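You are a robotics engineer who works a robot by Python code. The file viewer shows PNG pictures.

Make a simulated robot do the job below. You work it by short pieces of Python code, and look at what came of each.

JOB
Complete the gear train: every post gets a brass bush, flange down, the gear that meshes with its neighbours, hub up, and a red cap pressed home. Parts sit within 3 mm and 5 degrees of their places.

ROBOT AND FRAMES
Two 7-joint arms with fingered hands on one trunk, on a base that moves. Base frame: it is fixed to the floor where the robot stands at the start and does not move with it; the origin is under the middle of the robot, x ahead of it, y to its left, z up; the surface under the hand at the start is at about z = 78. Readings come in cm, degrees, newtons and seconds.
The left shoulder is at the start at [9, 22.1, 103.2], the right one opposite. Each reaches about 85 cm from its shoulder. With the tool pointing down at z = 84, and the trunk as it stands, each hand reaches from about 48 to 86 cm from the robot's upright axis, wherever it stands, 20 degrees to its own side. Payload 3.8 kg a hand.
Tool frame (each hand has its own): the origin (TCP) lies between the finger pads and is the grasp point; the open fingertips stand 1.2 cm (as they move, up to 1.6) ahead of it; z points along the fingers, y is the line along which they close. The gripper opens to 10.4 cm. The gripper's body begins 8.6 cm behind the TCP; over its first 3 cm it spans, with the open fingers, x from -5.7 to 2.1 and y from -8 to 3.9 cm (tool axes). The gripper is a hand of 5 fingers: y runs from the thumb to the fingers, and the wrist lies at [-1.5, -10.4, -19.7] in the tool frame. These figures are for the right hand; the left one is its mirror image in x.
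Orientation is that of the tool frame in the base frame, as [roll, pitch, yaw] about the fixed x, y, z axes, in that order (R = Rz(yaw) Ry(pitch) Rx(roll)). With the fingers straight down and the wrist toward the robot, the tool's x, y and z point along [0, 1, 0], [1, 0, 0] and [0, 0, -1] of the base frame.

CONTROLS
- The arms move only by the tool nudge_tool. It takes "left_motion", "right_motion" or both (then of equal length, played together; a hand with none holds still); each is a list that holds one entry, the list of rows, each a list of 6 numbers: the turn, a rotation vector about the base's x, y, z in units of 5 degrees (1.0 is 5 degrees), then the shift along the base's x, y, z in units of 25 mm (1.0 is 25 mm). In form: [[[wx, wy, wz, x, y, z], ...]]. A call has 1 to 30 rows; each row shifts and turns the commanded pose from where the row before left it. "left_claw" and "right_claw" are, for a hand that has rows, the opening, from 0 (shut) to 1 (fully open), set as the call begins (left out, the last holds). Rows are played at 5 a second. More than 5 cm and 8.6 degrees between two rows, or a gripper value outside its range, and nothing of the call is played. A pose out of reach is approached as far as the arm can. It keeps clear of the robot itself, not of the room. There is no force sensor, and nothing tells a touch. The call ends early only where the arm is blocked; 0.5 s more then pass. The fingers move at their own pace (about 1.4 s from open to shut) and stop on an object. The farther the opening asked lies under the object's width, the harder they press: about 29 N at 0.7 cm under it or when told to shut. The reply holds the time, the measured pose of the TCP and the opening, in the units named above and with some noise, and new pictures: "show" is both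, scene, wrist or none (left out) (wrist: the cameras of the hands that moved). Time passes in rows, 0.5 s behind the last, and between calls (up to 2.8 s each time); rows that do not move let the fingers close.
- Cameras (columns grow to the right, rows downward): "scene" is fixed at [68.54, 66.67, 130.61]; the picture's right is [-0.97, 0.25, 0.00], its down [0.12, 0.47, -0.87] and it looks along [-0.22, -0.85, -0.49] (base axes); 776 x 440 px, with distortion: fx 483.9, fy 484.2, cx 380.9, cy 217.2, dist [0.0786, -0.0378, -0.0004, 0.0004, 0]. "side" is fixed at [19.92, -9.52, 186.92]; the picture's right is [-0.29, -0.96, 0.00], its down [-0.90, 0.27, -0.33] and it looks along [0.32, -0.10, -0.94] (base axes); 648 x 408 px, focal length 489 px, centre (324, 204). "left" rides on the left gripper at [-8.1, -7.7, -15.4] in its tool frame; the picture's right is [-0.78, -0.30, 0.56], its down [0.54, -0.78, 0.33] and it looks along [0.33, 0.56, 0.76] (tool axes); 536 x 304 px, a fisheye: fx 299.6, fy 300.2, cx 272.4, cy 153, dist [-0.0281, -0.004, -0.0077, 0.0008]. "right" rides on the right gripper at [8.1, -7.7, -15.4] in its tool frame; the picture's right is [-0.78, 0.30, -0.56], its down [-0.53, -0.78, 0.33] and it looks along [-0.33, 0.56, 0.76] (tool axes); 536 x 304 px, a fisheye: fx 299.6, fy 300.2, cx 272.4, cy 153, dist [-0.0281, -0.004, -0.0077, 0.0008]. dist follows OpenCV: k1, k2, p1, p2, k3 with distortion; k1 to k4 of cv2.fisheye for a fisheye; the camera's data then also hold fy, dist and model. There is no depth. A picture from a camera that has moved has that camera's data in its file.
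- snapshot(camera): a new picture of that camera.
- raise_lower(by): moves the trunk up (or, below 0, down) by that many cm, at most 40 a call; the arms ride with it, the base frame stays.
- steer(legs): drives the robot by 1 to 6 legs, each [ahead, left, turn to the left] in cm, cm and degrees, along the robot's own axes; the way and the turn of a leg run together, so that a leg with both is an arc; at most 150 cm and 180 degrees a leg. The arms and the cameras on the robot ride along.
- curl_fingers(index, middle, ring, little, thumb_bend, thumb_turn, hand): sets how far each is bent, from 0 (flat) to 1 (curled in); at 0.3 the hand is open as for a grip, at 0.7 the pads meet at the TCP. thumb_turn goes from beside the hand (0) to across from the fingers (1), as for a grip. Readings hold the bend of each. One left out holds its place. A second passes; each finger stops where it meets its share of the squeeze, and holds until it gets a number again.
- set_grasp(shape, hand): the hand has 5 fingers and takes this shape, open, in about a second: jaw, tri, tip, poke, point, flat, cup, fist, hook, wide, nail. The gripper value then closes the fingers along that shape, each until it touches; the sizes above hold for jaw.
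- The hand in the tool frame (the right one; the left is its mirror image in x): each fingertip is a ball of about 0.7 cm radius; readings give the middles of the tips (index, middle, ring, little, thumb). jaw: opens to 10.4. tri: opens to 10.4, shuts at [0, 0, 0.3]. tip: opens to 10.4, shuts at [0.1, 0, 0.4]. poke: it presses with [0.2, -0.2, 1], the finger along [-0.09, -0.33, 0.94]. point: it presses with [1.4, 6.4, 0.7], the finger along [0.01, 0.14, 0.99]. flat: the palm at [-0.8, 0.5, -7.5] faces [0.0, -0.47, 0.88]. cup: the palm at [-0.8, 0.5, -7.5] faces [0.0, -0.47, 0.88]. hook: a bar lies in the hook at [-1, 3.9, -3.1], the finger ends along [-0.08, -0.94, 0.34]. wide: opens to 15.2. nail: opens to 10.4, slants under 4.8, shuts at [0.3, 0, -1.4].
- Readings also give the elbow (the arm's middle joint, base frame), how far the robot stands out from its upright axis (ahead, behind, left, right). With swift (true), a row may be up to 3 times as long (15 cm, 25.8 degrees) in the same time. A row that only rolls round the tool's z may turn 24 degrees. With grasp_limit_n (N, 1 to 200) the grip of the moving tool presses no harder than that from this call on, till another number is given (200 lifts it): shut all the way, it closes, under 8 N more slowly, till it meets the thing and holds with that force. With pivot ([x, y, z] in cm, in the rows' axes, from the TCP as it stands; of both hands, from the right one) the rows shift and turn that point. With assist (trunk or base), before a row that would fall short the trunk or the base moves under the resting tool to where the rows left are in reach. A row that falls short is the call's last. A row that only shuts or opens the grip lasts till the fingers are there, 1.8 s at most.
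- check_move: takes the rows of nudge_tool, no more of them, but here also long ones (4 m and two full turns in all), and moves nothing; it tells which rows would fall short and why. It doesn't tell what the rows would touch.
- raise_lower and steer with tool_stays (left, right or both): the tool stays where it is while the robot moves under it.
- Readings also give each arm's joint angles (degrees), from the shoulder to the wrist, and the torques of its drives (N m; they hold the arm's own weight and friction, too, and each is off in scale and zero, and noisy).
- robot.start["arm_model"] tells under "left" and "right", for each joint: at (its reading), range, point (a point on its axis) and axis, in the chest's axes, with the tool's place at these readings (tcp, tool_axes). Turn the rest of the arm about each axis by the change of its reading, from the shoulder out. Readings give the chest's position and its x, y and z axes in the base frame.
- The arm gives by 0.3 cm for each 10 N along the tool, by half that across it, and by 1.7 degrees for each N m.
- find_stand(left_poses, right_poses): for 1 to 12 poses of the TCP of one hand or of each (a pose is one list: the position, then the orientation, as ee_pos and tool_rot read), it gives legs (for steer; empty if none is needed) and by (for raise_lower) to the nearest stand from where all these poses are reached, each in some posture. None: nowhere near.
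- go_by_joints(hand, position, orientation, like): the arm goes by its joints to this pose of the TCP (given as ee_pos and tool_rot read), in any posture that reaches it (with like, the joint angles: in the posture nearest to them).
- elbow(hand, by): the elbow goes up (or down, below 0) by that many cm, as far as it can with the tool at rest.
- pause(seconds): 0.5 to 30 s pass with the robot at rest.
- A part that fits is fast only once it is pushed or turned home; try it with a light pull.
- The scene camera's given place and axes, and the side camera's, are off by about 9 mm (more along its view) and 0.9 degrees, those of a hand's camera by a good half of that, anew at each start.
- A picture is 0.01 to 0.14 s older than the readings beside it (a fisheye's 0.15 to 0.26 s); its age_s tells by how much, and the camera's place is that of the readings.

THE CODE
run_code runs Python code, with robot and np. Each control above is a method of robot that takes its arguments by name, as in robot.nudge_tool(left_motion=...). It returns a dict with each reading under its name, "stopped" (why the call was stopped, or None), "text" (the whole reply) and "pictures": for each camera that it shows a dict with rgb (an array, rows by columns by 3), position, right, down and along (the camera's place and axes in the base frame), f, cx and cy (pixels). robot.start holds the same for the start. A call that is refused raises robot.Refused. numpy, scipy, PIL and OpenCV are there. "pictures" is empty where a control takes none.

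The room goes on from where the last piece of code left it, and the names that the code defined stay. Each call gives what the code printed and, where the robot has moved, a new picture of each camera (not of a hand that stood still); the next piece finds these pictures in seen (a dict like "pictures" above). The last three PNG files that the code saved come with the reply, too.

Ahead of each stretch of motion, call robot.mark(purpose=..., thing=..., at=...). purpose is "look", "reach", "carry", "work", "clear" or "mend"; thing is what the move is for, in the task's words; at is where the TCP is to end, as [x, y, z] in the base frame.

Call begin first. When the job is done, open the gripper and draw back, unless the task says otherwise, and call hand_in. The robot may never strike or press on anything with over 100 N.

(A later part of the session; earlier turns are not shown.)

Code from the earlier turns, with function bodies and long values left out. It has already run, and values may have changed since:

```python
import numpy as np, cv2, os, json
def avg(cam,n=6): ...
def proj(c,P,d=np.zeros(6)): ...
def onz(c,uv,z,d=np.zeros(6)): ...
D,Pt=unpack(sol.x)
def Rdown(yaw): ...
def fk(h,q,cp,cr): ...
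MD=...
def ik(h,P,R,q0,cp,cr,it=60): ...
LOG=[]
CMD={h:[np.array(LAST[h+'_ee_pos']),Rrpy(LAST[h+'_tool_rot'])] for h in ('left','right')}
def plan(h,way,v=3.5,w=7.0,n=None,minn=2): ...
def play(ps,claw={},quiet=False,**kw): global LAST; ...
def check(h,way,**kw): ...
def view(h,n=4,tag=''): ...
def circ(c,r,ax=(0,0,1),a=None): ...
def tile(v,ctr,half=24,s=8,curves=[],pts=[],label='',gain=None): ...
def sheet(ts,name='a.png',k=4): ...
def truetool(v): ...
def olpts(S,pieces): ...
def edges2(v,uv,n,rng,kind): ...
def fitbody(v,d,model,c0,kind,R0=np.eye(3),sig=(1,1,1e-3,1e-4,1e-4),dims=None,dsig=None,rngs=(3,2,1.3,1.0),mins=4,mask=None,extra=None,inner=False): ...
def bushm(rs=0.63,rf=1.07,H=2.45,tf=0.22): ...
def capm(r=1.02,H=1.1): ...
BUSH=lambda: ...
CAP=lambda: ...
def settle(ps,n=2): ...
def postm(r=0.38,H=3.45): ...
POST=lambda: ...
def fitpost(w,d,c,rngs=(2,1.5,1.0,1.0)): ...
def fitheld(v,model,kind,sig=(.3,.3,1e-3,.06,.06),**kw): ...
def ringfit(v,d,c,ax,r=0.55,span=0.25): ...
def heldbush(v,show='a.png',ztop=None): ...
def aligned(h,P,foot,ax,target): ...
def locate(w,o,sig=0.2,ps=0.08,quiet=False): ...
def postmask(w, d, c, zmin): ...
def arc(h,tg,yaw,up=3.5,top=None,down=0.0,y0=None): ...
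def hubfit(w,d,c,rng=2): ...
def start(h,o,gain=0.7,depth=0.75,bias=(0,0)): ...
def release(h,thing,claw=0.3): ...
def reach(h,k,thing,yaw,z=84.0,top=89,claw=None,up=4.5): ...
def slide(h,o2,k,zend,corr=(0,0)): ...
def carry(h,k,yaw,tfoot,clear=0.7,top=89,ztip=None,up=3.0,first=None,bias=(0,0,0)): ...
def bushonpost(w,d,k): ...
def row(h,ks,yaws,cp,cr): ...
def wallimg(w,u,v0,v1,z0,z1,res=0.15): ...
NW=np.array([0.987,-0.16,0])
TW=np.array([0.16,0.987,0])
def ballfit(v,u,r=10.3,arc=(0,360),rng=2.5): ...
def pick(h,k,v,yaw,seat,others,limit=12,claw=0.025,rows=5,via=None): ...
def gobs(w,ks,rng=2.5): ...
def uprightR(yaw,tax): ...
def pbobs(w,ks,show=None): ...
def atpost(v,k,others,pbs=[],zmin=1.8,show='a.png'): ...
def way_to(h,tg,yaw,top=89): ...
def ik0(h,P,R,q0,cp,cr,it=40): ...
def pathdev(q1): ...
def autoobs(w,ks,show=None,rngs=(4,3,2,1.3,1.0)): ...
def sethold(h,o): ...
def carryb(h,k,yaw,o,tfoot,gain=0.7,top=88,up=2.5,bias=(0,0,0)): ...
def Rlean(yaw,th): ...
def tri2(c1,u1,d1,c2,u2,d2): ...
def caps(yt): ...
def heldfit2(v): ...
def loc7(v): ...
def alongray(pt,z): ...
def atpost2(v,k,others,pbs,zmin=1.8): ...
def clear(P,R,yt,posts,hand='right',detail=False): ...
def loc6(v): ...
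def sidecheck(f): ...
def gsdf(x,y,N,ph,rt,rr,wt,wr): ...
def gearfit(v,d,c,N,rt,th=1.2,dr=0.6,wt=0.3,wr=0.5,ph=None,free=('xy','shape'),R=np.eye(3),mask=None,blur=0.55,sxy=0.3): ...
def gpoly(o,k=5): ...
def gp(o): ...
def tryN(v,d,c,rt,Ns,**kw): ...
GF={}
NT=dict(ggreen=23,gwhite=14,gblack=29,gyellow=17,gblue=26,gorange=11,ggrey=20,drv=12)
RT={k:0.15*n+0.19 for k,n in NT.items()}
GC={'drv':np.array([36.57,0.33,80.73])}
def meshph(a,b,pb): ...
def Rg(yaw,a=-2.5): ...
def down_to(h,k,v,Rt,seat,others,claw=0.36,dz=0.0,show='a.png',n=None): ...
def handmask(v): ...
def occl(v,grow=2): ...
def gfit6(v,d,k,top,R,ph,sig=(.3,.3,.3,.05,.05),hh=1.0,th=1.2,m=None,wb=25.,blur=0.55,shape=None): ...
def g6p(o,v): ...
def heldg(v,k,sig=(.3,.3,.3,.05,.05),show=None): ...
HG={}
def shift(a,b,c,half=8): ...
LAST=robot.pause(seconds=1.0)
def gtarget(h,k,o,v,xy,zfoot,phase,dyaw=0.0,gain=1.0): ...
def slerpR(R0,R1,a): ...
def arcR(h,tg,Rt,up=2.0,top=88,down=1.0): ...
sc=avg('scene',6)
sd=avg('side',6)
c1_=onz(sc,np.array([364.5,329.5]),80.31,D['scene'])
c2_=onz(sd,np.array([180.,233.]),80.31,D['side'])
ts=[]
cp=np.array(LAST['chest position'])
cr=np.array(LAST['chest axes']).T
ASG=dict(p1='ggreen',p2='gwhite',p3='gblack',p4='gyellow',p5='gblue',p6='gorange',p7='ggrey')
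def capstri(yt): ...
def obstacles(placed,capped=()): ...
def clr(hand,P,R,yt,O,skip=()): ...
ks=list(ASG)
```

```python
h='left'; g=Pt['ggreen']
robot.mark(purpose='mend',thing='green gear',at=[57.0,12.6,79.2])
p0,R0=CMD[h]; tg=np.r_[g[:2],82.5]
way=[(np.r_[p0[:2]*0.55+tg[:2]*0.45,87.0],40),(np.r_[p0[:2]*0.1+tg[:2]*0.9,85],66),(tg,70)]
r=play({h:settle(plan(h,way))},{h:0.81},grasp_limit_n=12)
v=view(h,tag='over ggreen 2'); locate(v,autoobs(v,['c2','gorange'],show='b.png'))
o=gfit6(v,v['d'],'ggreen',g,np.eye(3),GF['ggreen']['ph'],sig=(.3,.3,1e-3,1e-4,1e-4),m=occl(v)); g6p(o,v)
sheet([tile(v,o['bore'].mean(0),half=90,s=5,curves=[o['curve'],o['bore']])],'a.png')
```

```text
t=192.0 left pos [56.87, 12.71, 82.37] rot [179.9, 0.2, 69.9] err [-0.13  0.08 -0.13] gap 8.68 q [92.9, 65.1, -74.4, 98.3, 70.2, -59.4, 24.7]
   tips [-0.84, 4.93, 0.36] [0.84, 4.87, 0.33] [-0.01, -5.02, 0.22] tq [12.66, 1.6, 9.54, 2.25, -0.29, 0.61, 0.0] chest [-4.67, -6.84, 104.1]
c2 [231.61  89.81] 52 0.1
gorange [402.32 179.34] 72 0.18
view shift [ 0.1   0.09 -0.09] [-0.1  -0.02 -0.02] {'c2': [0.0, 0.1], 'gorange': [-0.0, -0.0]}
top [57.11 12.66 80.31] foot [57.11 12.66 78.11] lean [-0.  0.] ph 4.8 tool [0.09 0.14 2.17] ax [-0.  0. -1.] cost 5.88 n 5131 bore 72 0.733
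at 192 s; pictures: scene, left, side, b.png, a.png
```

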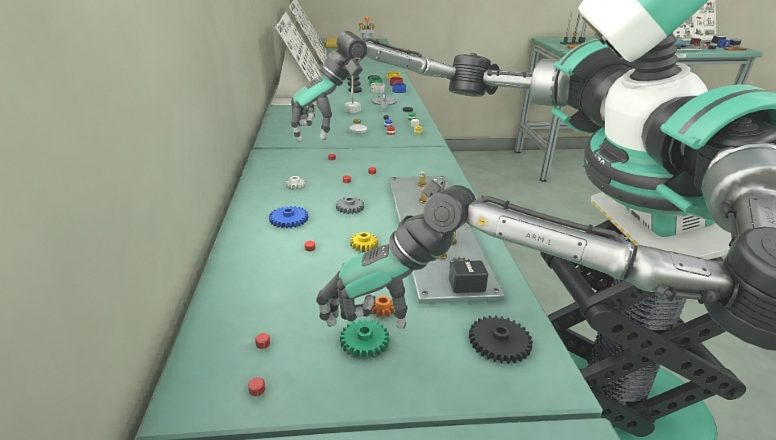

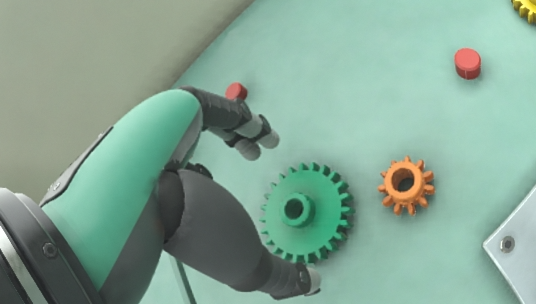

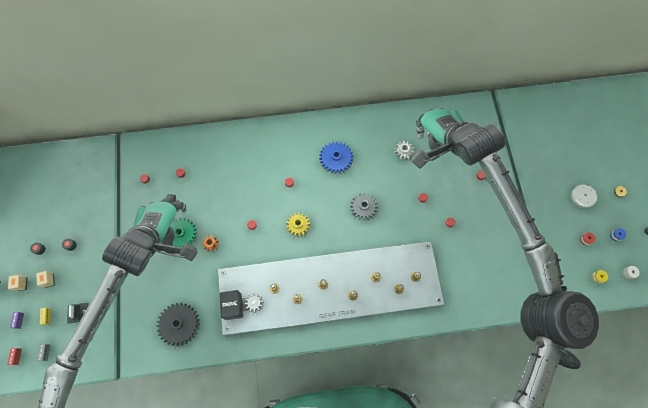

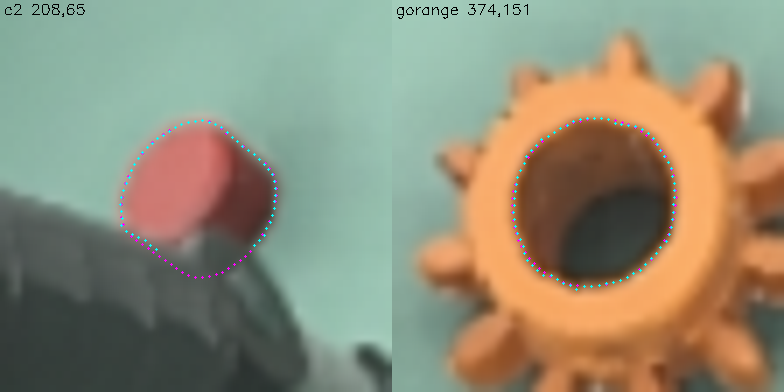

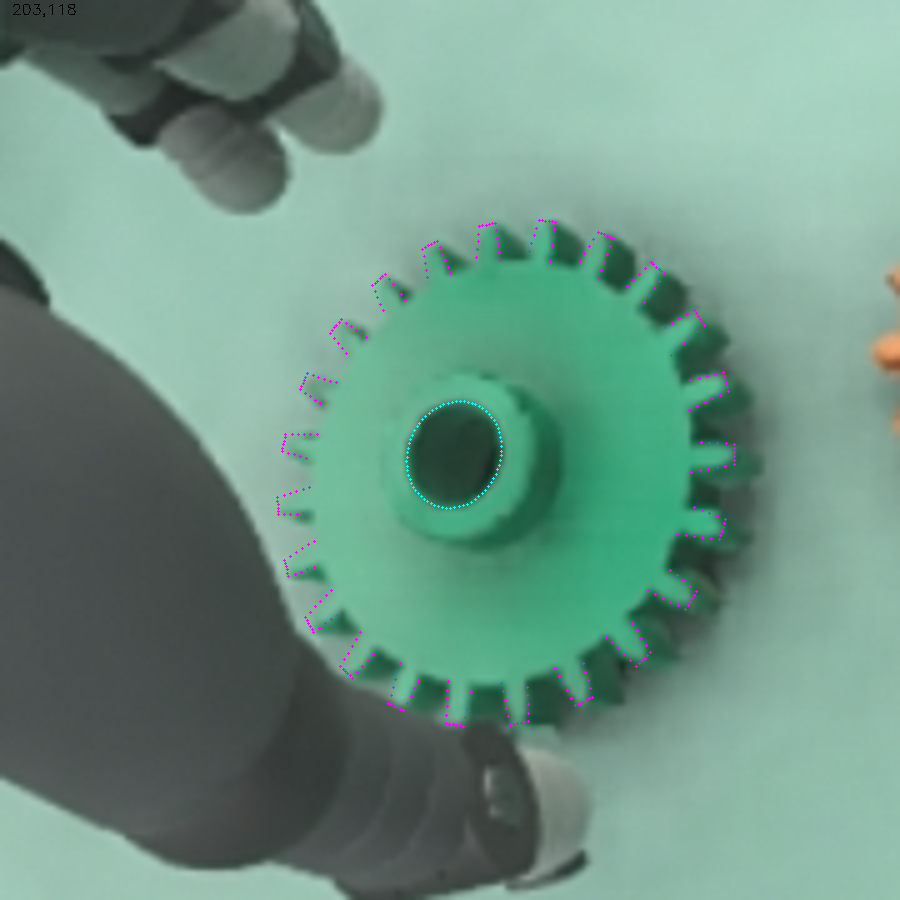

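```python
def gapyaw(k,ph,near):
    s=360/NT[k]; y=np.degrees(ph)+s/2-90; return y+s*np.round((near-y)/s)
SEATR=np.array([0,0.0,-1.16])
def gdown(h,k,v,o,yaw,seat=SEATR,v_=1.3):
    P,R=truetool(v); Rt=Rdown(yaw)@R.T@CMD[h][1]
    p=CMD[h][0]+(o['top']-Rdown(yaw)@seat-P); p0=CMD[h][0]
    a=np.r_[p[:2],max(p[2]+1.6,p0[2]*0.5+p[2]*0.5)]
    return play({h:settle(plan(h,[(a,Rt),(p,Rt)],v=v_,w=5),1)})
Pt['ggreen']=o['top'].copy(); yw=gapyaw('ggreen',o['phw'],78); print(yw)
r=gdown(h,'ggreen',v,o,yw)
w=view(h,tag='at ggreen 2'); locate(w,autoobs(w,['c2','gorange']))
o=gfit6(w,w['d'],'ggreen',Pt['ggreen'],np.eye(3),o['phw'],sig=(.3,.3,.3,1e-4,1e-4),m=occl(w)); g6p(o,w)
sheet([tile(w,o['bore'].mean(0),half=100,s=5,curves=[o['curve'],o['bore']])],'a.png')
```

```text
79.11708959116173
t=193.5 left pos [57.14, 12.6, 79.19] rot [-179.9, 0.0, 79.2] err [-0.03 -0.06  0.02] gap 8.65 q [89.9, 63.6, -75.8, 99.0, 60.6, -60.0, 38.7]
   tips [-0.84, 4.93, 0.36] [0.84, 4.87, 0.33] [-0.01, -5.02, 0.22] tq [10.45, 0.63, 7.43, 1.34, -0.12, 0.21, 0.01] chest [-4.72, -6.84, 104.11]
view shift [ 0.07 -0.03 -0.02] [0.07 0.05 0.06] {'c2': [0.1, -0.0], 'gorange': [-0.0, 0.0]}
top [57.13 12.65 80.28] foot [57.13 12.65 78.08] lean [-0.  0.] ph 4.7 tool [-0.04 -0.02 -0.95] ax [ 0.  0. -1.] cost 6.46 n 5476 bore 72 0.717
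at 194 s; pictures: scene, left, side, a.png
```

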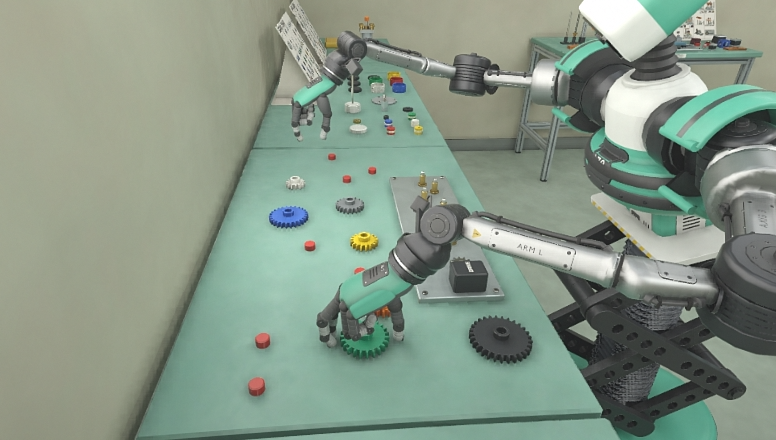

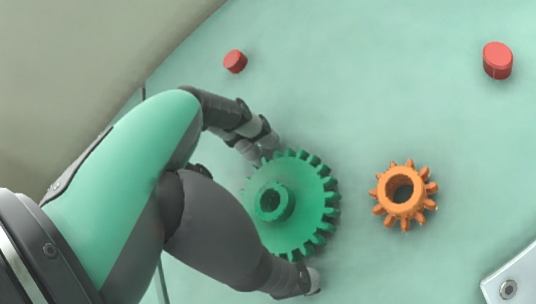

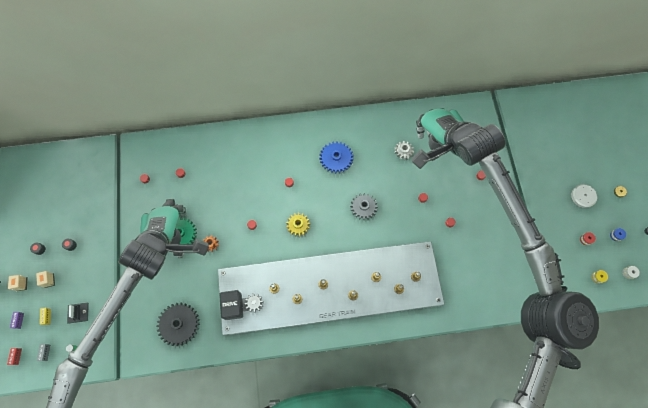

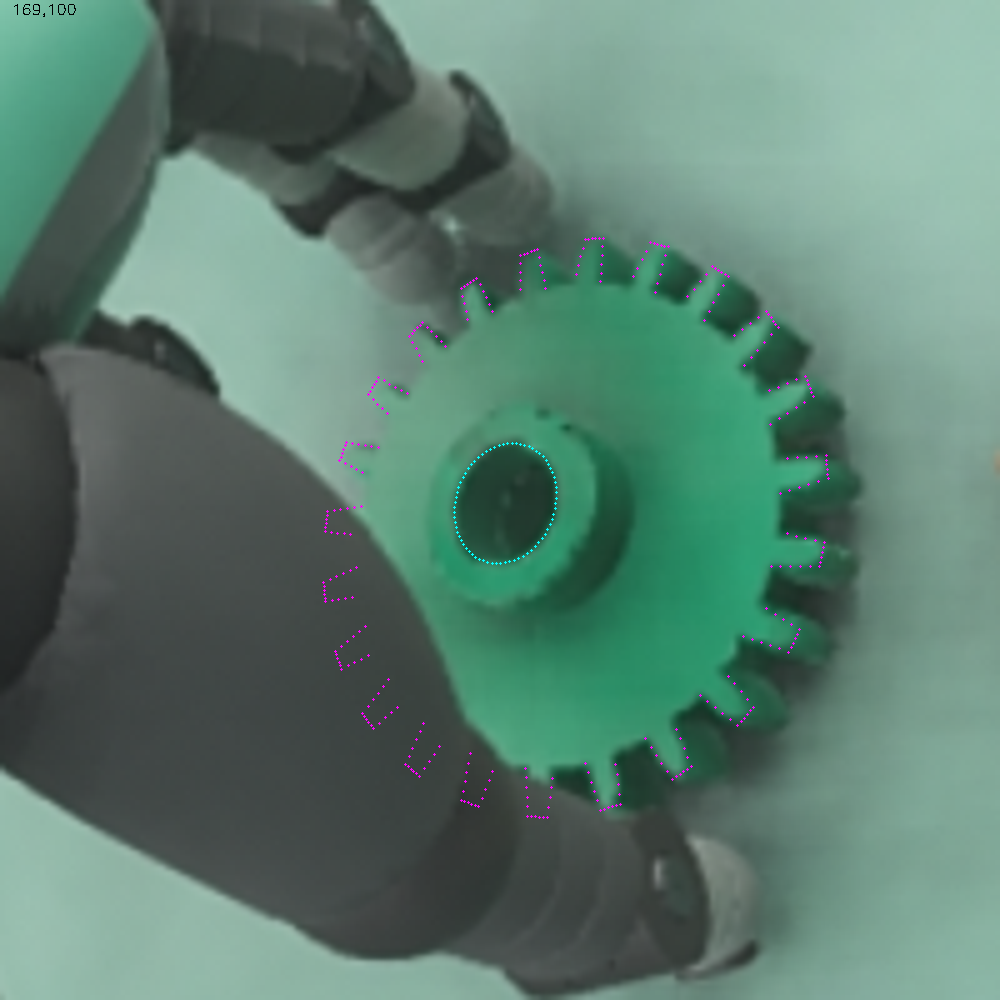

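```python
def clawfor(gap): return float(np.interp(gap,[0,1.01,2.43,3.46,4.3,8.66,10.39],[0,0.11,0.24,0.36,0.43,0.81,1.0]))
p,R=CMD[h]
r=play({h:[(p-[0,0,0.1],R)]*4},{h:clawfor(5.9)},grasp_limit_n=12)
u=view(h,tag='ggreen held 2'); locate(u,autoobs(u,['c2','gorange']))
o=gfit6(u,u['d'],'ggreen',Pt['ggreen'],np.eye(3),o['phw'],sig=(.3,.3,.3,.03,.03),m=occl(u)); g6p(o,u); HG[h]=(*o['tool'],o['ph'])
t1=tile(u,[272,200],half=100,s=5,curves=[o['curve'],o['bore']])
if r['left_finger_gap']>6.2 and np.abs(o['R'][:2,2]).max()<0.06:
    robot.mark(purpose='carry',thing='green gear',at=[38.5,-4.6,80.6])
    p,R=CMD[h]
    r=play({h:settle([(p+[0,0,z],R) for z in (0.3,0.9,1.5,1.8)],2)})
    v=view(h,tag='ggreen lifted 3'); locate(v,autoobs(v,['c2','gorange'])); o=heldg(v,'ggreen')
    sheet([t1,tile(v,[272,200],half=100,s=5,curves=[o['curve'],o['bore']])],'a.png')
else: sheet([t1],'a.png')
```

```text
t=194.8 left pos [57.19, 12.56, 79.16] rot [-179.9, 0.0, 79.2] err [ 0.02 -0.1   0.09] gap 6.91 q [89.9, 63.5, -75.8, 99.0, 60.6, -59.9, 38.7]
   tips [-0.9, 4.15, 0.38] [0.87, 4.14, 0.4] [0.0, -4.01, 0.3] tq [10.77, 1.32, 7.21, 1.64, -0.14, 0.0, -0.03] chest [-4.69, -6.85, 104.1]
view shift [ 0.06 -0.01  0.01] [0.09 0.02 0.07] {'c2': [0.0, -0.1], 'gorange': [-0.0, 0.0]}
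top [57.26 12.63 80.24] foot [57.27 12.6  78.04] lean [-0.1  1. ] ph 3.9 tool [-0.03  0.08 -0.92] ax [ 0.02 -0.   -1.  ] cost 6.44 n 4108 bore 72 0.725
t=196.1 left pos [57.25, 12.82, 80.85] rot [-179.6, 0.0, 79.2] err [ 0.08  0.16 -0.02] gap 6.79 q [91.2, 63.7, -74.7, 99.2, 62.2, -62.1, 37.6]
   tips [-0.76, 4.06, 0.44] [0.81, 4.06, 0.38] [0.0, -4.01, 0.3] tq [13.14, 1.14, 9.35, 1.98, -0.35, 0.55, -0.02] chest [-4.65, -6.84, 104.09]
view shift [-0.04  0.03  0.05] [ 0.08 -0.01  0.09] {'c2': [0.0, -0.1], 'gorange': [-0.0, 0.1]}
top [57.19 12.77 81.85] foot [57.19 12.75 79.65] lean [0.1 0.6] ph 3.5 tool [-0.    0.01 -0.94] ax [ 0.01 -0.01 -1.  ] cost 5.82 n 4176 bore 72 0.730
at 196 s; pictures: scene, left, side, a.png
```

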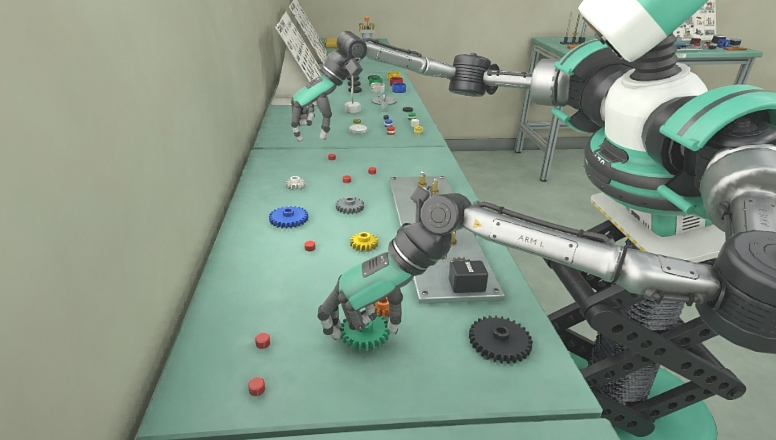

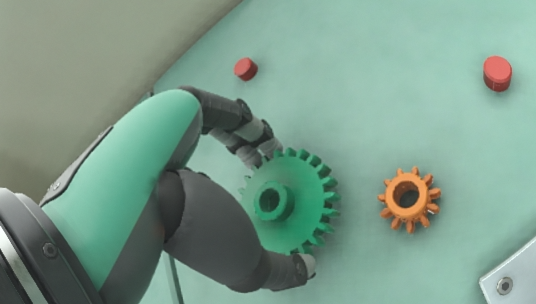

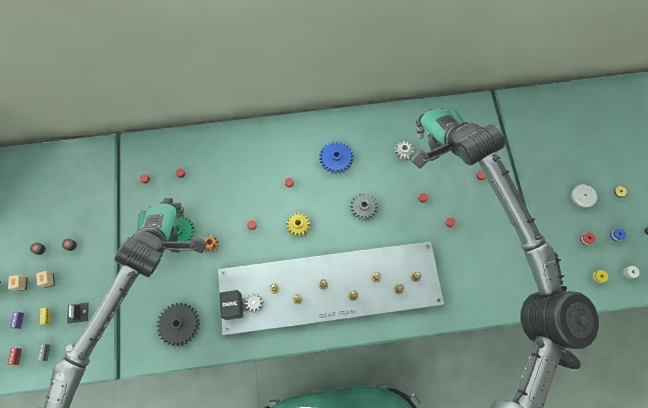

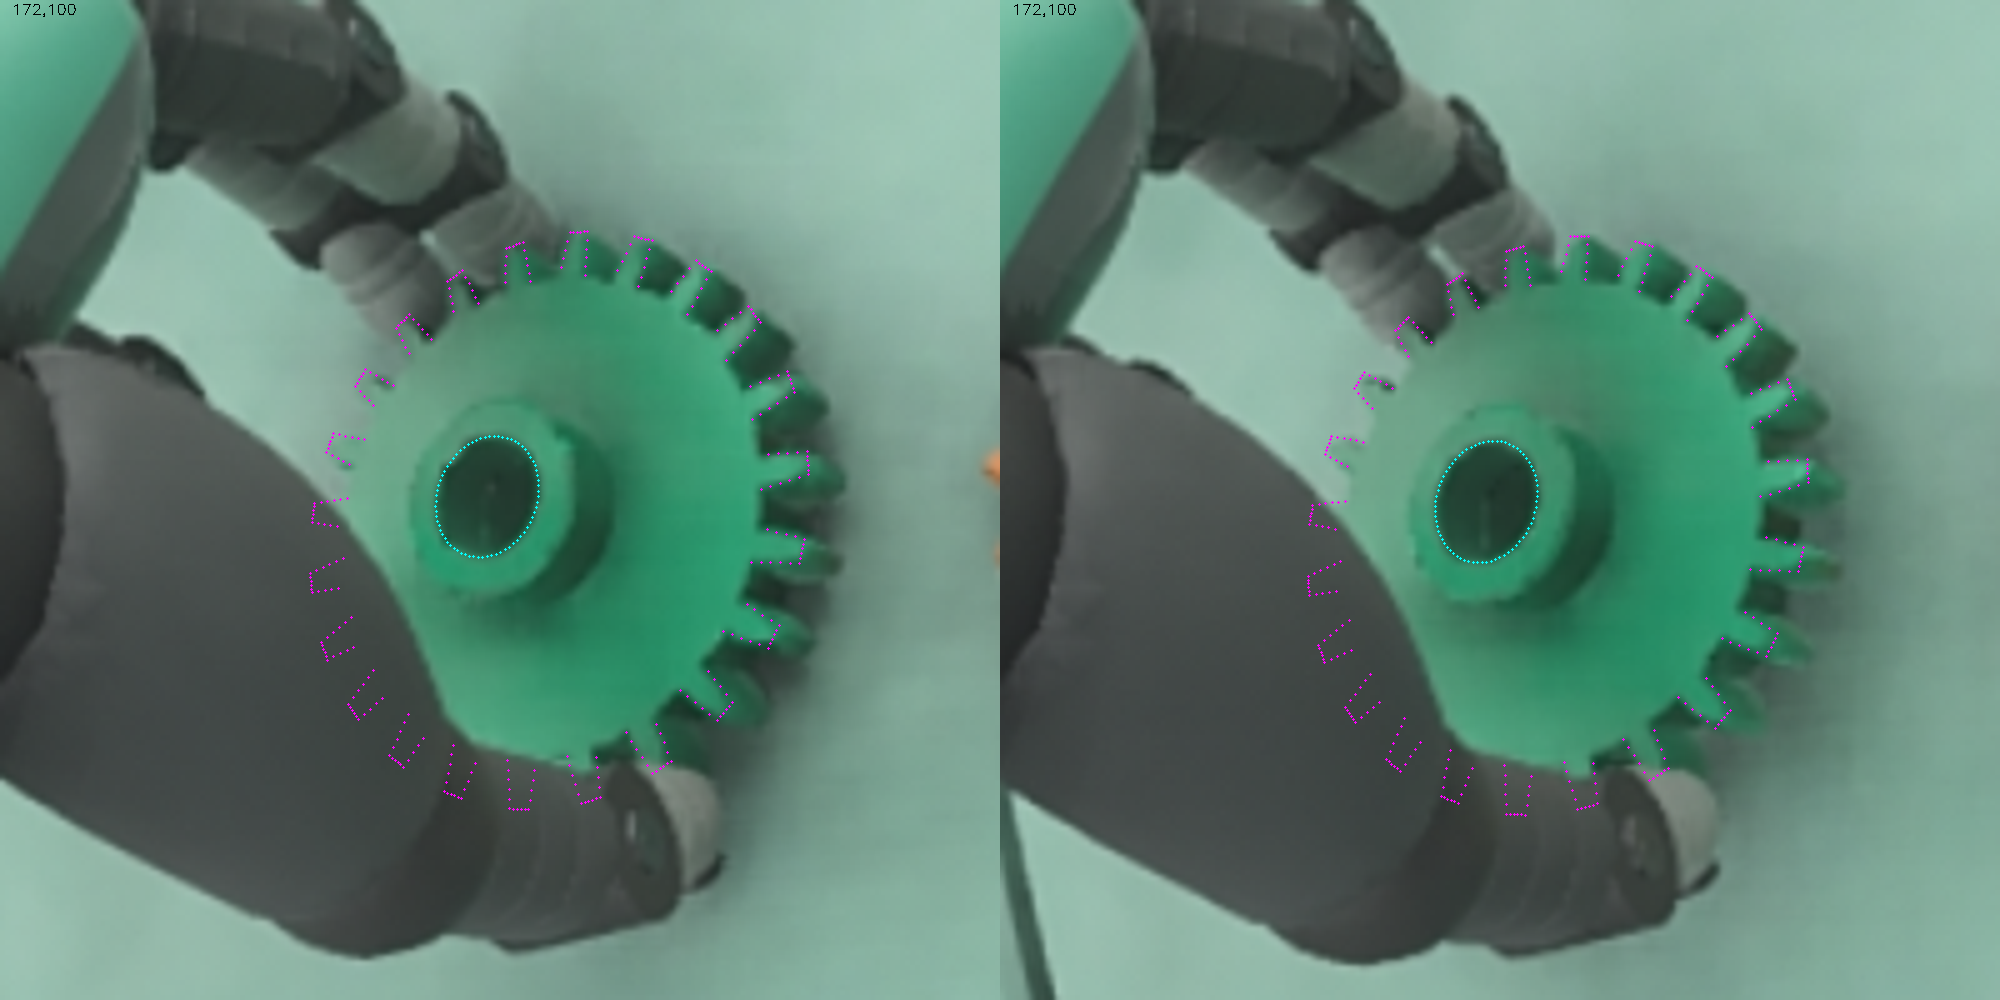

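```python
ph1=meshph('drv','ggreen',Pt['p1'])
tg,Rt,dl=gtarget(h,'ggreen',o,v,Pt['p1'],83.3,ph1,dyaw=5,gain=0.5); print(tg,dl)
p0,R0=CMD[h]; mix=lambda a,z:(np.r_[p0[:2]*(1-a)+tg[:2]*a,z],slerpR(R0,Rt,a))
r=play({h:settle(plan(h,[mix(0.03,82.2),mix(0.25,83.3),mix(0.62,84.8)],v=2.6,w=6))})
v3=view(h,tag='ggreen midway'); locate(v3,autoobs(v3,['c3','gyellow'],show='b.png')); o=heldg(v3,'ggreen',show='a.png')
for c in [(270,200),(335,195),(305,155),(325,225),(262,158),(308,265)]: print(c,shift(v,v3,c))
```

```text
[38.52 -4.71 84.51] 6.3476245889056475
t=198.5 left pos [45.39, 1.8, 84.74] rot [-179.5, -0.1, 83.3] err [-0.22 -0.09 -0.06] gap 6.79 q [96.5, 58.8, -75.9, 124.3, 55.1, -83.0, 67.0]
   tips [-0.81, 3.99, 0.42] [0.81, 4.06, 0.38] [0.0, -4.01, 0.3] tq [11.54, -0.07, 9.06, 1.73, -0.66, 0.18, -0.01] chest [-4.59, -6.89, 104.04]
c3 [316.79 100.16] 79 0.1
gyellow [422.28  40.52] 72 0.1
view shift [0.16 0.05 0.02] [ 0.01 -0.05 -0.22] {'c3': [0.1, 0.0], 'gyellow': [-0.2, -0.1]}
top [45.58  1.81 85.74] foot [45.58  1.78 83.54] lean [-0.   0.8] ph 7.4 tool [ 0.01  0.07 -0.85] ax [ 0.02 -0.01 -1.  ] cost 6.15 n 4089 bore 72 0.724
(270, 200) [0.15 0.11]
(335, 195) [-2.08  0.05]
(305, 155) [ 0.12 -0.1 ]
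(325, 225) [-1.23 -0.84]
(262, 158) [ 0.28 -0.04]
(308, 265) [-2.29 -3.13]
at 199 s; pictures: scene, left, side, b.png, a.png
```

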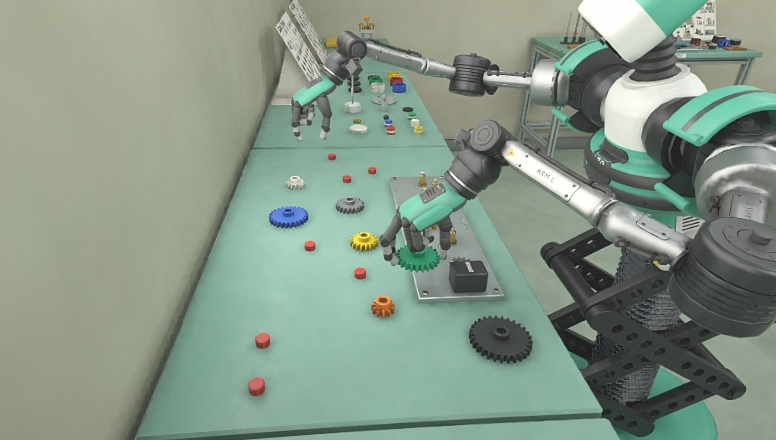

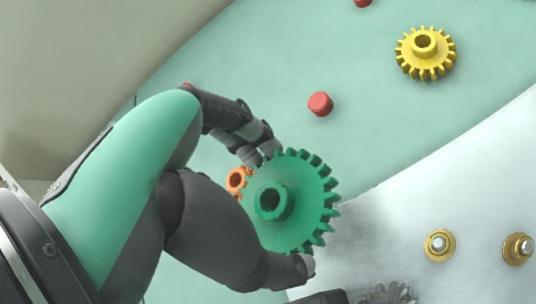

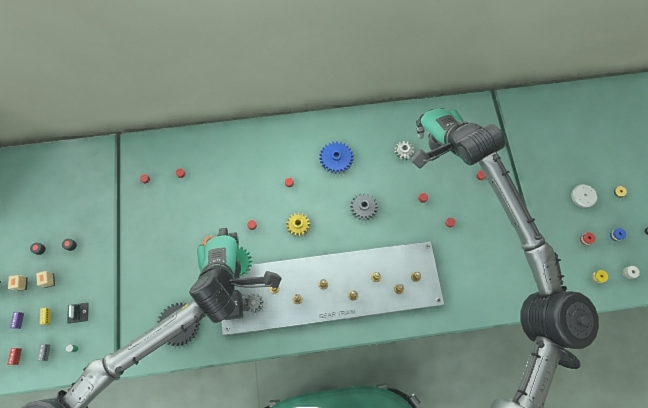

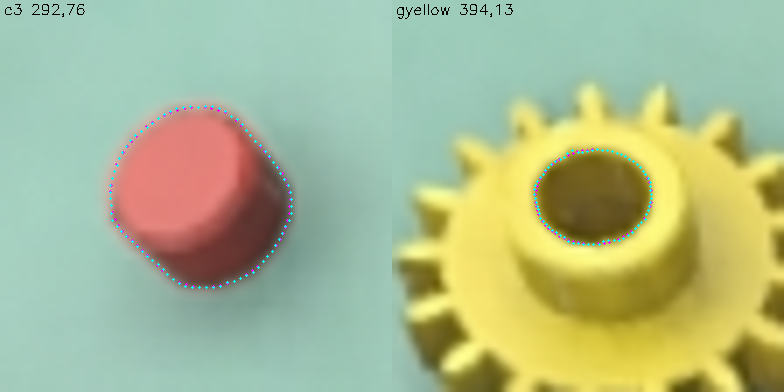

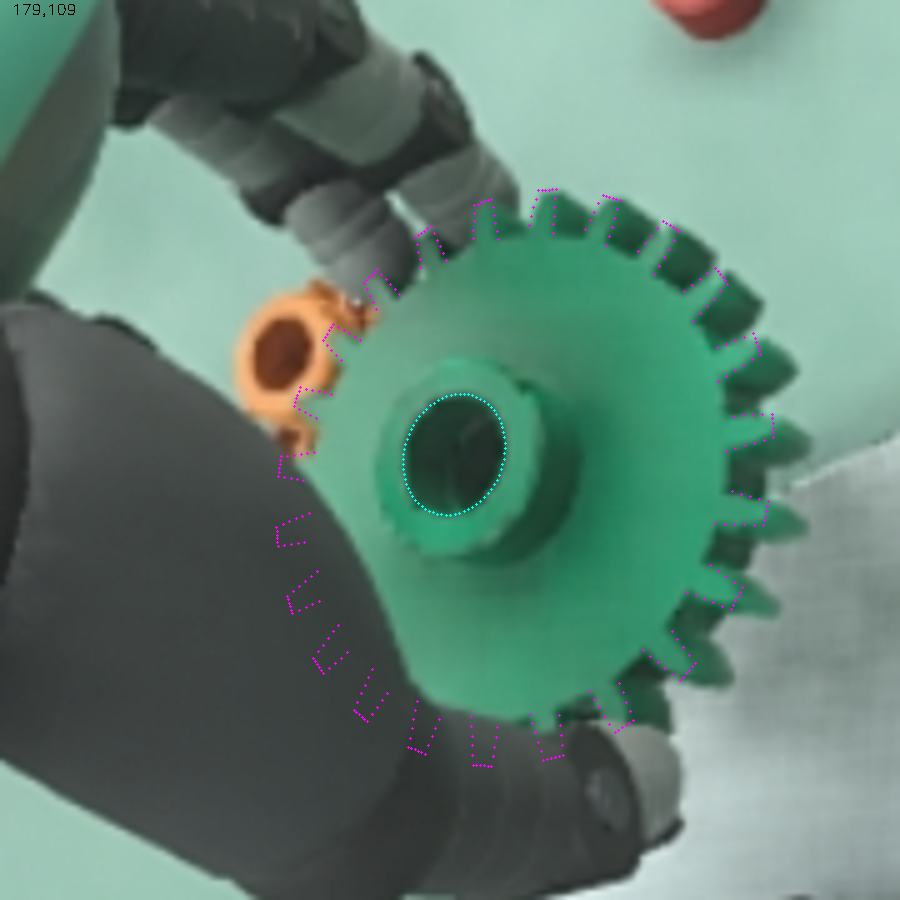

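```python
HG[h]=(np.array([0.0,0.02,-0.94]),HG[h][1],HG[h][2])
def heldg(v,k,sig=(.3,.3,.3,.03,.03),show=None,fixz=True):
    h=v['hand']; P,R=truetool(v); t,Rb,ph=HG[h]
    if fixz: sig=(sig[0],sig[1],1e-3,sig[3],sig[4])
    o=gfit6(v,v['d'],k,P+R@t,R@Rb,ph,sig=sig,m=occl(v)); g6p(o,v); HG[h]=(*o['tool'],o['ph'])
    if show: sheet([tile(v,o['bore'].mean(0),half=90,s=5,curves=[o['curve'],o['bore']])],show)
    return o
locate(v3,{**autoobs(v3,['c3','gyellow']),**pbobs(v3,['p1','p2'])}); o=heldg(v3,'ggreen')
tg,Rt,dl=gtarget(h,'ggreen',o,v3,Pt['p1'],83.15,ph1,dyaw=2,gain=0.5); print(tg,dl)
r=play({h:settle(plan(h,[(tg+[1.0,1.0,0.5],Rt),(tg,Rt)],v=2.6,w=6))})
v=view(h,tag='ggreen over p1 2'); locate(v,{**autoobs(v,['c3','gyellow']),**pbobs(v,['p2','p3'],show='b.png')}); o=heldg(v,'ggreen',show='a.png'); print(Pt['p1'])
```

```text
view shift [ 0.28  0.04 -0.02] [-0.    0.01 -0.03] {'c3': [0.0, 0.5], 'gyellow': [0.1, -0.1], 'p1': [-0.2, -0.1], 'p2': [0.1, 0.0]}
top [45.67  1.76 85.77] foot [45.66  1.73 83.57] lean [0.3 0.7] ph 7.0 tool [-0.03  0.04 -0.94] ax [ 0.02 -0.   -1.  ] cost 6.16 n 4099 bore 72 0.725
[38.48 -4.47 84.38] 2.773274134001683
t=200.5 left pos [38.49, -4.42, 84.32] rot [-179.7, -0.6, 86.2] err [ 0.01  0.05 -0.06] gap 6.79 q [97.1, 47.1, -78.4, 132.5, 51.2, -96.5, 84.9]
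   tips [-0.81, 3.99, 0.42] [0.81, 4.06, 0.38] [0.0, -4.01, 0.3] tq [11.95, -0.78, 8.42, 1.32, -0.73, -0.16, -0.02] chest [-4.58, -6.9, 104.06]
view shift [ 0.06  0.06 -0.1 ] [0.29 0.21 0.33] {'c3': [0.1, 0.0], 'gyellow': [0.2, -0.3], 'p2': [0.0, 0.1], 'p3': [-0.3, 0.0]}
top [38.4  -4.57 85.34] foot [38.4  -4.56 83.14] lean [-0.1 -0.3] ph 9.7 tool [-0.05  0.04 -0.94] ax [ 0.   -0.01 -1.  ] cost 6.44 n 4132 bore 72 0.731
[38.54 -4.62 82.76]
at 200 s; pictures: scene, left, side, b.png, a.png
```

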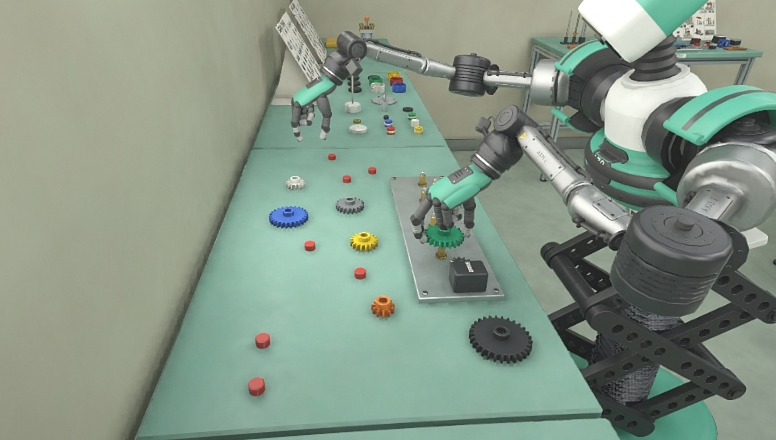

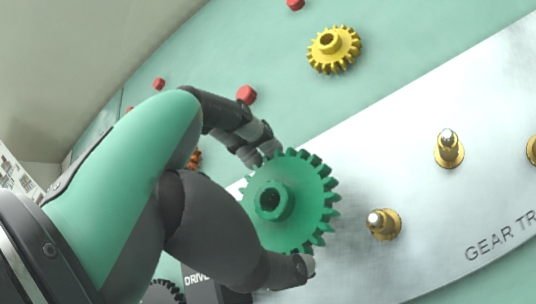

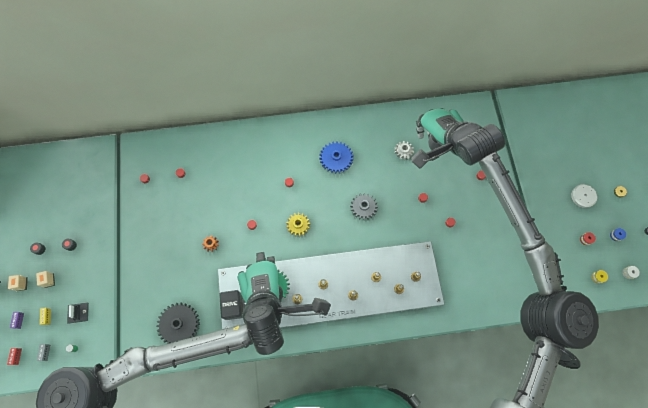

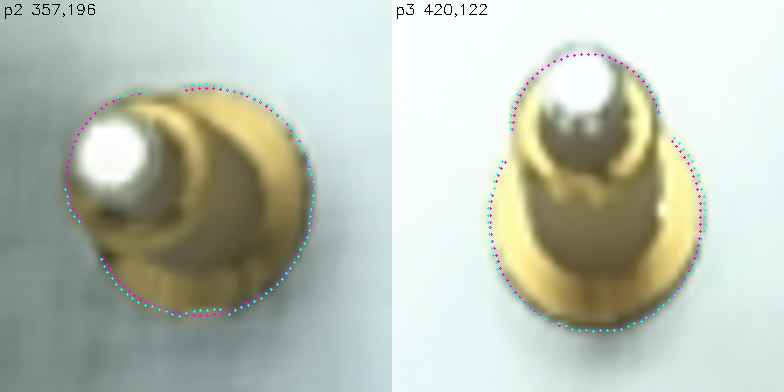

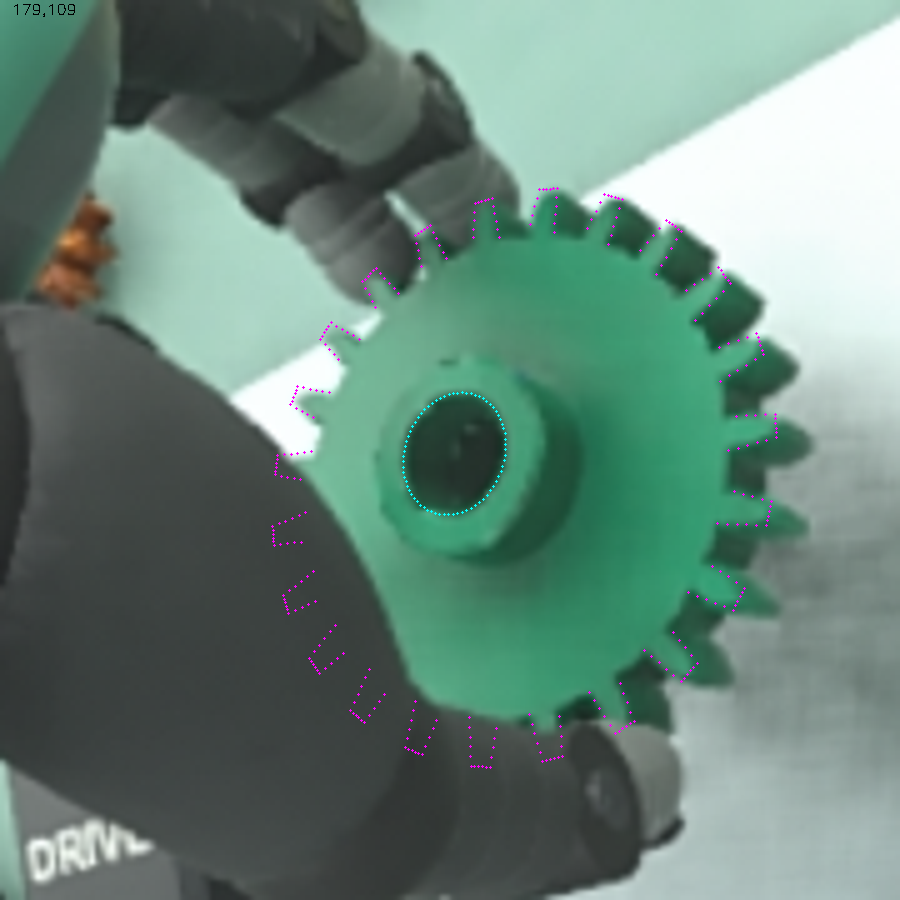

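```python
print(LAST['left_elbow'])
tg,Rt,dl=gtarget(h,'ggreen',o,v,Pt['p1'],82.1,ph1,dyaw=0,gain=0.5); print(tg,dl)
r=play({h:settle([(tg+[0,0,z],Rt) for z in (0.85,0.5,0.2,0)],2)})
v=view(h,tag='ggreen at p1'); locate(v,{**autoobs(v,['gyellow']),**pbobs(v,['p2','p3'])},ps=0.12); o=heldg(v,'ggreen'); print(Pt['p1'],LAST['left_elbow'])
sheet([tile(v,o['bore'].mean(0),half=24,s=16,curves=[o['bore'],proj(v,circ(Pt['p1'],0.3),v['d'])],gain=(0,140))],'a.png')
```

```text
[26.98, 30.29, 99.69]
[38.62 -4.52 83.33] 0.12036254931332928
t=201.7 left pos [38.48, -4.45, 83.39] rot [-179.8, -0.6, 86.2] err [-0.14  0.07  0.06] gap 6.78 q [96.1, 47.1, -79.3, 132.2, 49.6, -95.7, 85.0]
   tips [-0.81, 3.99, 0.42] [0.81, 4.06, 0.38] [0.0, -4.01, 0.3] tq [11.71, -0.34, 8.09, 1.91, -0.7, -0.08, -0.06] chest [-4.58, -6.91, 104.06]
view shift [ 0.02  0.06 -0.07] [ 0.03 -0.02 -0.06] {'gyellow': [0.0, -0.1], 'p2': [0.2, 0.1], 'p3': [-0.4, -0.0]}
top [38.57 -4.62 84.36] foot [38.59 -4.6  82.16] lean [-0.5 -0.5] ph 9.8 tool [-0.04  0.04 -0.94] ax [ 0.   -0.01 -1.  ] cost 6.31 n 4105 bore 72 0.727
[38.54 -4.62 82.76] [27.01, 30.17, 99.32]
at 202 s; pictures: scene, left, side, a.png
```

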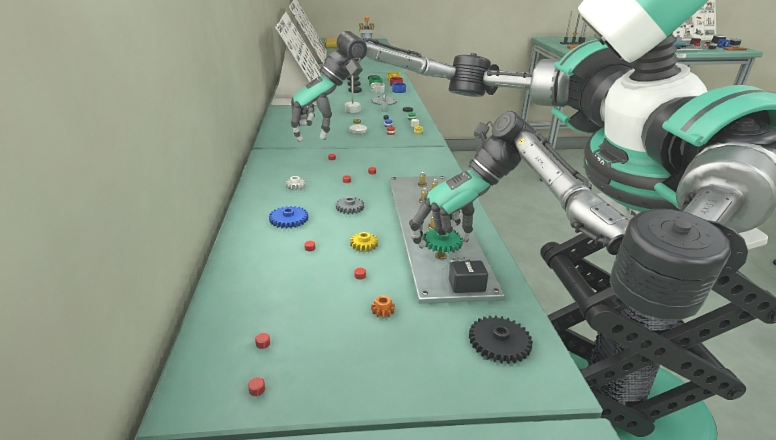

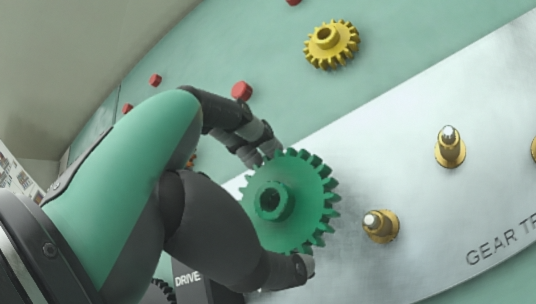

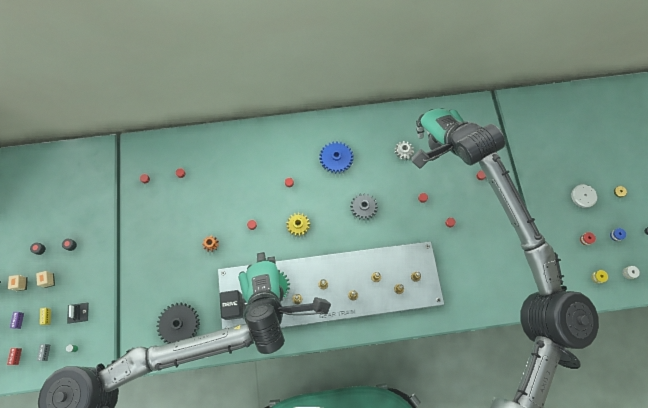

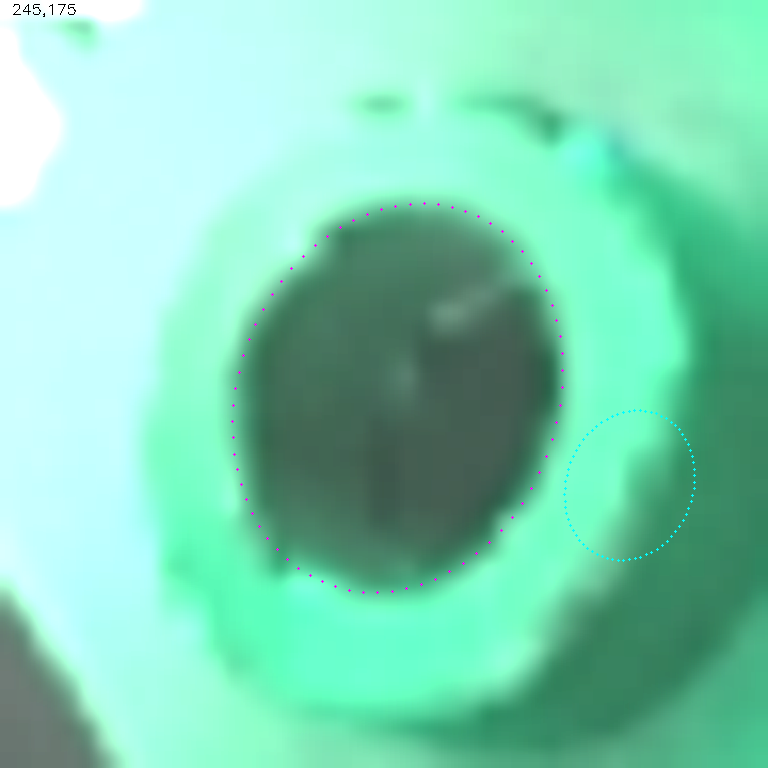

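```python
tg,Rt,dl=gtarget(h,'ggreen',o,v,Pt['p1'],81.3,ph1,dyaw=0,gain=0.5); print(tg,dl)
r=play({h:settle([(tg+[0,0,z],Rt) for z in (0.72,0.55,0.38,0.2,0)],1)})
v1=view(h,tag='ggreen entering'); locate(v1,{**autoobs(v1,['gyellow']),**pbobs(v1,['p2','p3'])},ps=0.12); o=heldg(v1,'ggreen')
print(shift(v,v1,(270,200)))
sheet([tile(v1,o['bore'].mean(0),half=24,s=16,curves=[o['bore'],proj(v1,circ(Pt['p1'],0.3),v1['d'])])],'a.png')
```

```text
[38.58 -4.54 82.47] 0.005686192653562343
t=203.0 left pos [38.45, -4.55, 82.42] rot [-179.5, -0.1, 86.2] err [-0.13 -0.01 -0.05] gap 6.78 q [95.0, 47.5, -79.8, 132.3, 48.4, -94.6, 85.3]
   tips [-0.81, 3.99, 0.42] [0.81, 4.06, 0.38] [0.0, -4.01, 0.3] tq [11.23, -0.32, 8.06, 2.15, -0.67, -0.14, 0.02] chest [-4.57, -6.91, 104.06]
view shift [ 0.16  0.01 -0.02] [ 0.04 -0.   -0.06] {'gyellow': [0.1, -0.1], 'p2': [0.1, 0.1], 'p3': [-0.5, -0.1]}
top [38.61 -4.65 83.59] foot [38.63 -4.65 81.39] lean [-0.3  0. ] ph 9.7 tool [-0.04  0.04 -0.94] ax [ 0.   -0.01 -1.  ] cost 6.26 n 4098 bore 65 0.722
[-1.34 -4.16]
at 203 s; pictures: scene, left, side, a.png
```

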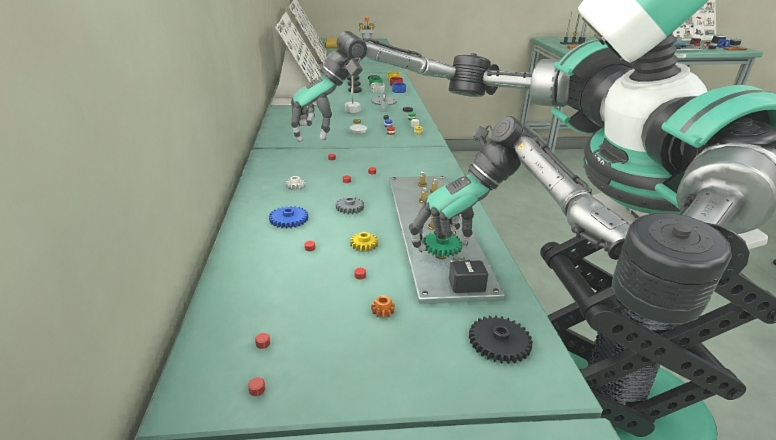

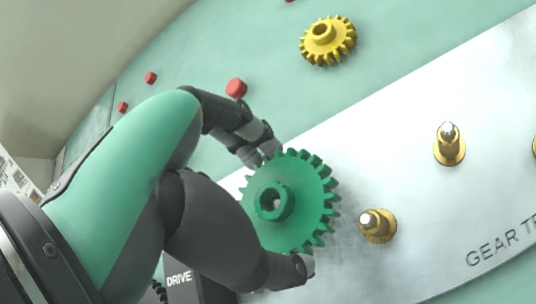

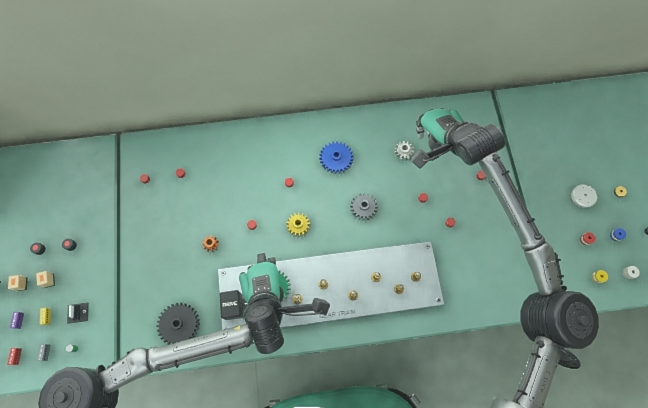

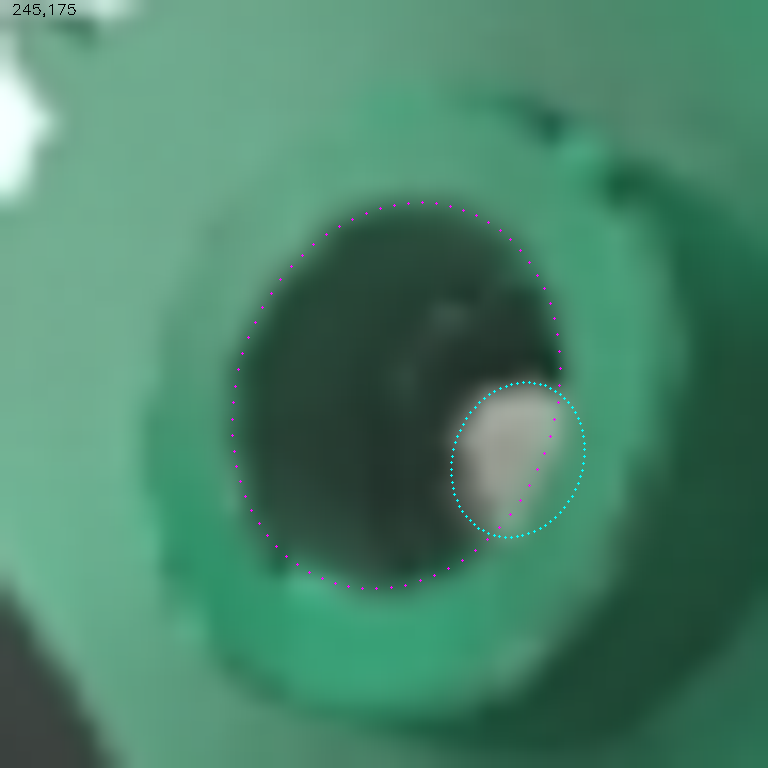

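```python
p,R=CMD[h]; p=p+[-0.04,0.01,0]; dz=o['foot'][2]-79.53
r=play({h:settle([(p-[0,0,dz*a],R) for a in (0.12,0.3,0.46,0.62,0.78,0.92,1.0)],1)})
v2=view(h,tag='ggreen seated'); locate(v2,{**autoobs(v2,['gyellow']),**pbobs(v2,['p2','p3'])},ps=0.12); o=heldg(v2,'ggreen',show='a.png',fixz=False)
```

```text
t=204.7 left pos [38.53, -4.6, 80.79] rot [-179.9, -0.1, 86.1] err [-0.01 -0.07  0.18] gap 6.72 q [93.0, 47.7, -81.5, 132.1, 45.2, -93.1, 85.9]
   tips [-0.81, 3.99, 0.42] [0.81, 4.06, 0.38] [0.0, -4.01, 0.3] tq [10.0, 0.02, 6.59, 1.97, -0.27, -0.13, -0.06] chest [-4.6, -6.9, 104.07]
view shift [-0.07 -0.05  0.  ] [ 0.15 -0.01 -0.11] {'gyellow': [0.0, -0.2], 'p2': [0.2, 0.1], 'p3': [-0.5, -0.0]}
top [38.61 -4.71 81.98] foot [38.63 -4.64 79.78] lean [-0.5 -1.9] ph 9.0 tool [-0.11  0.02 -1.14] ax [-0.03 -0.01 -1.  ] cost 6.24 n 4093 bore 48 0.661
at 205 s; pictures: scene, left, side, a.png
```

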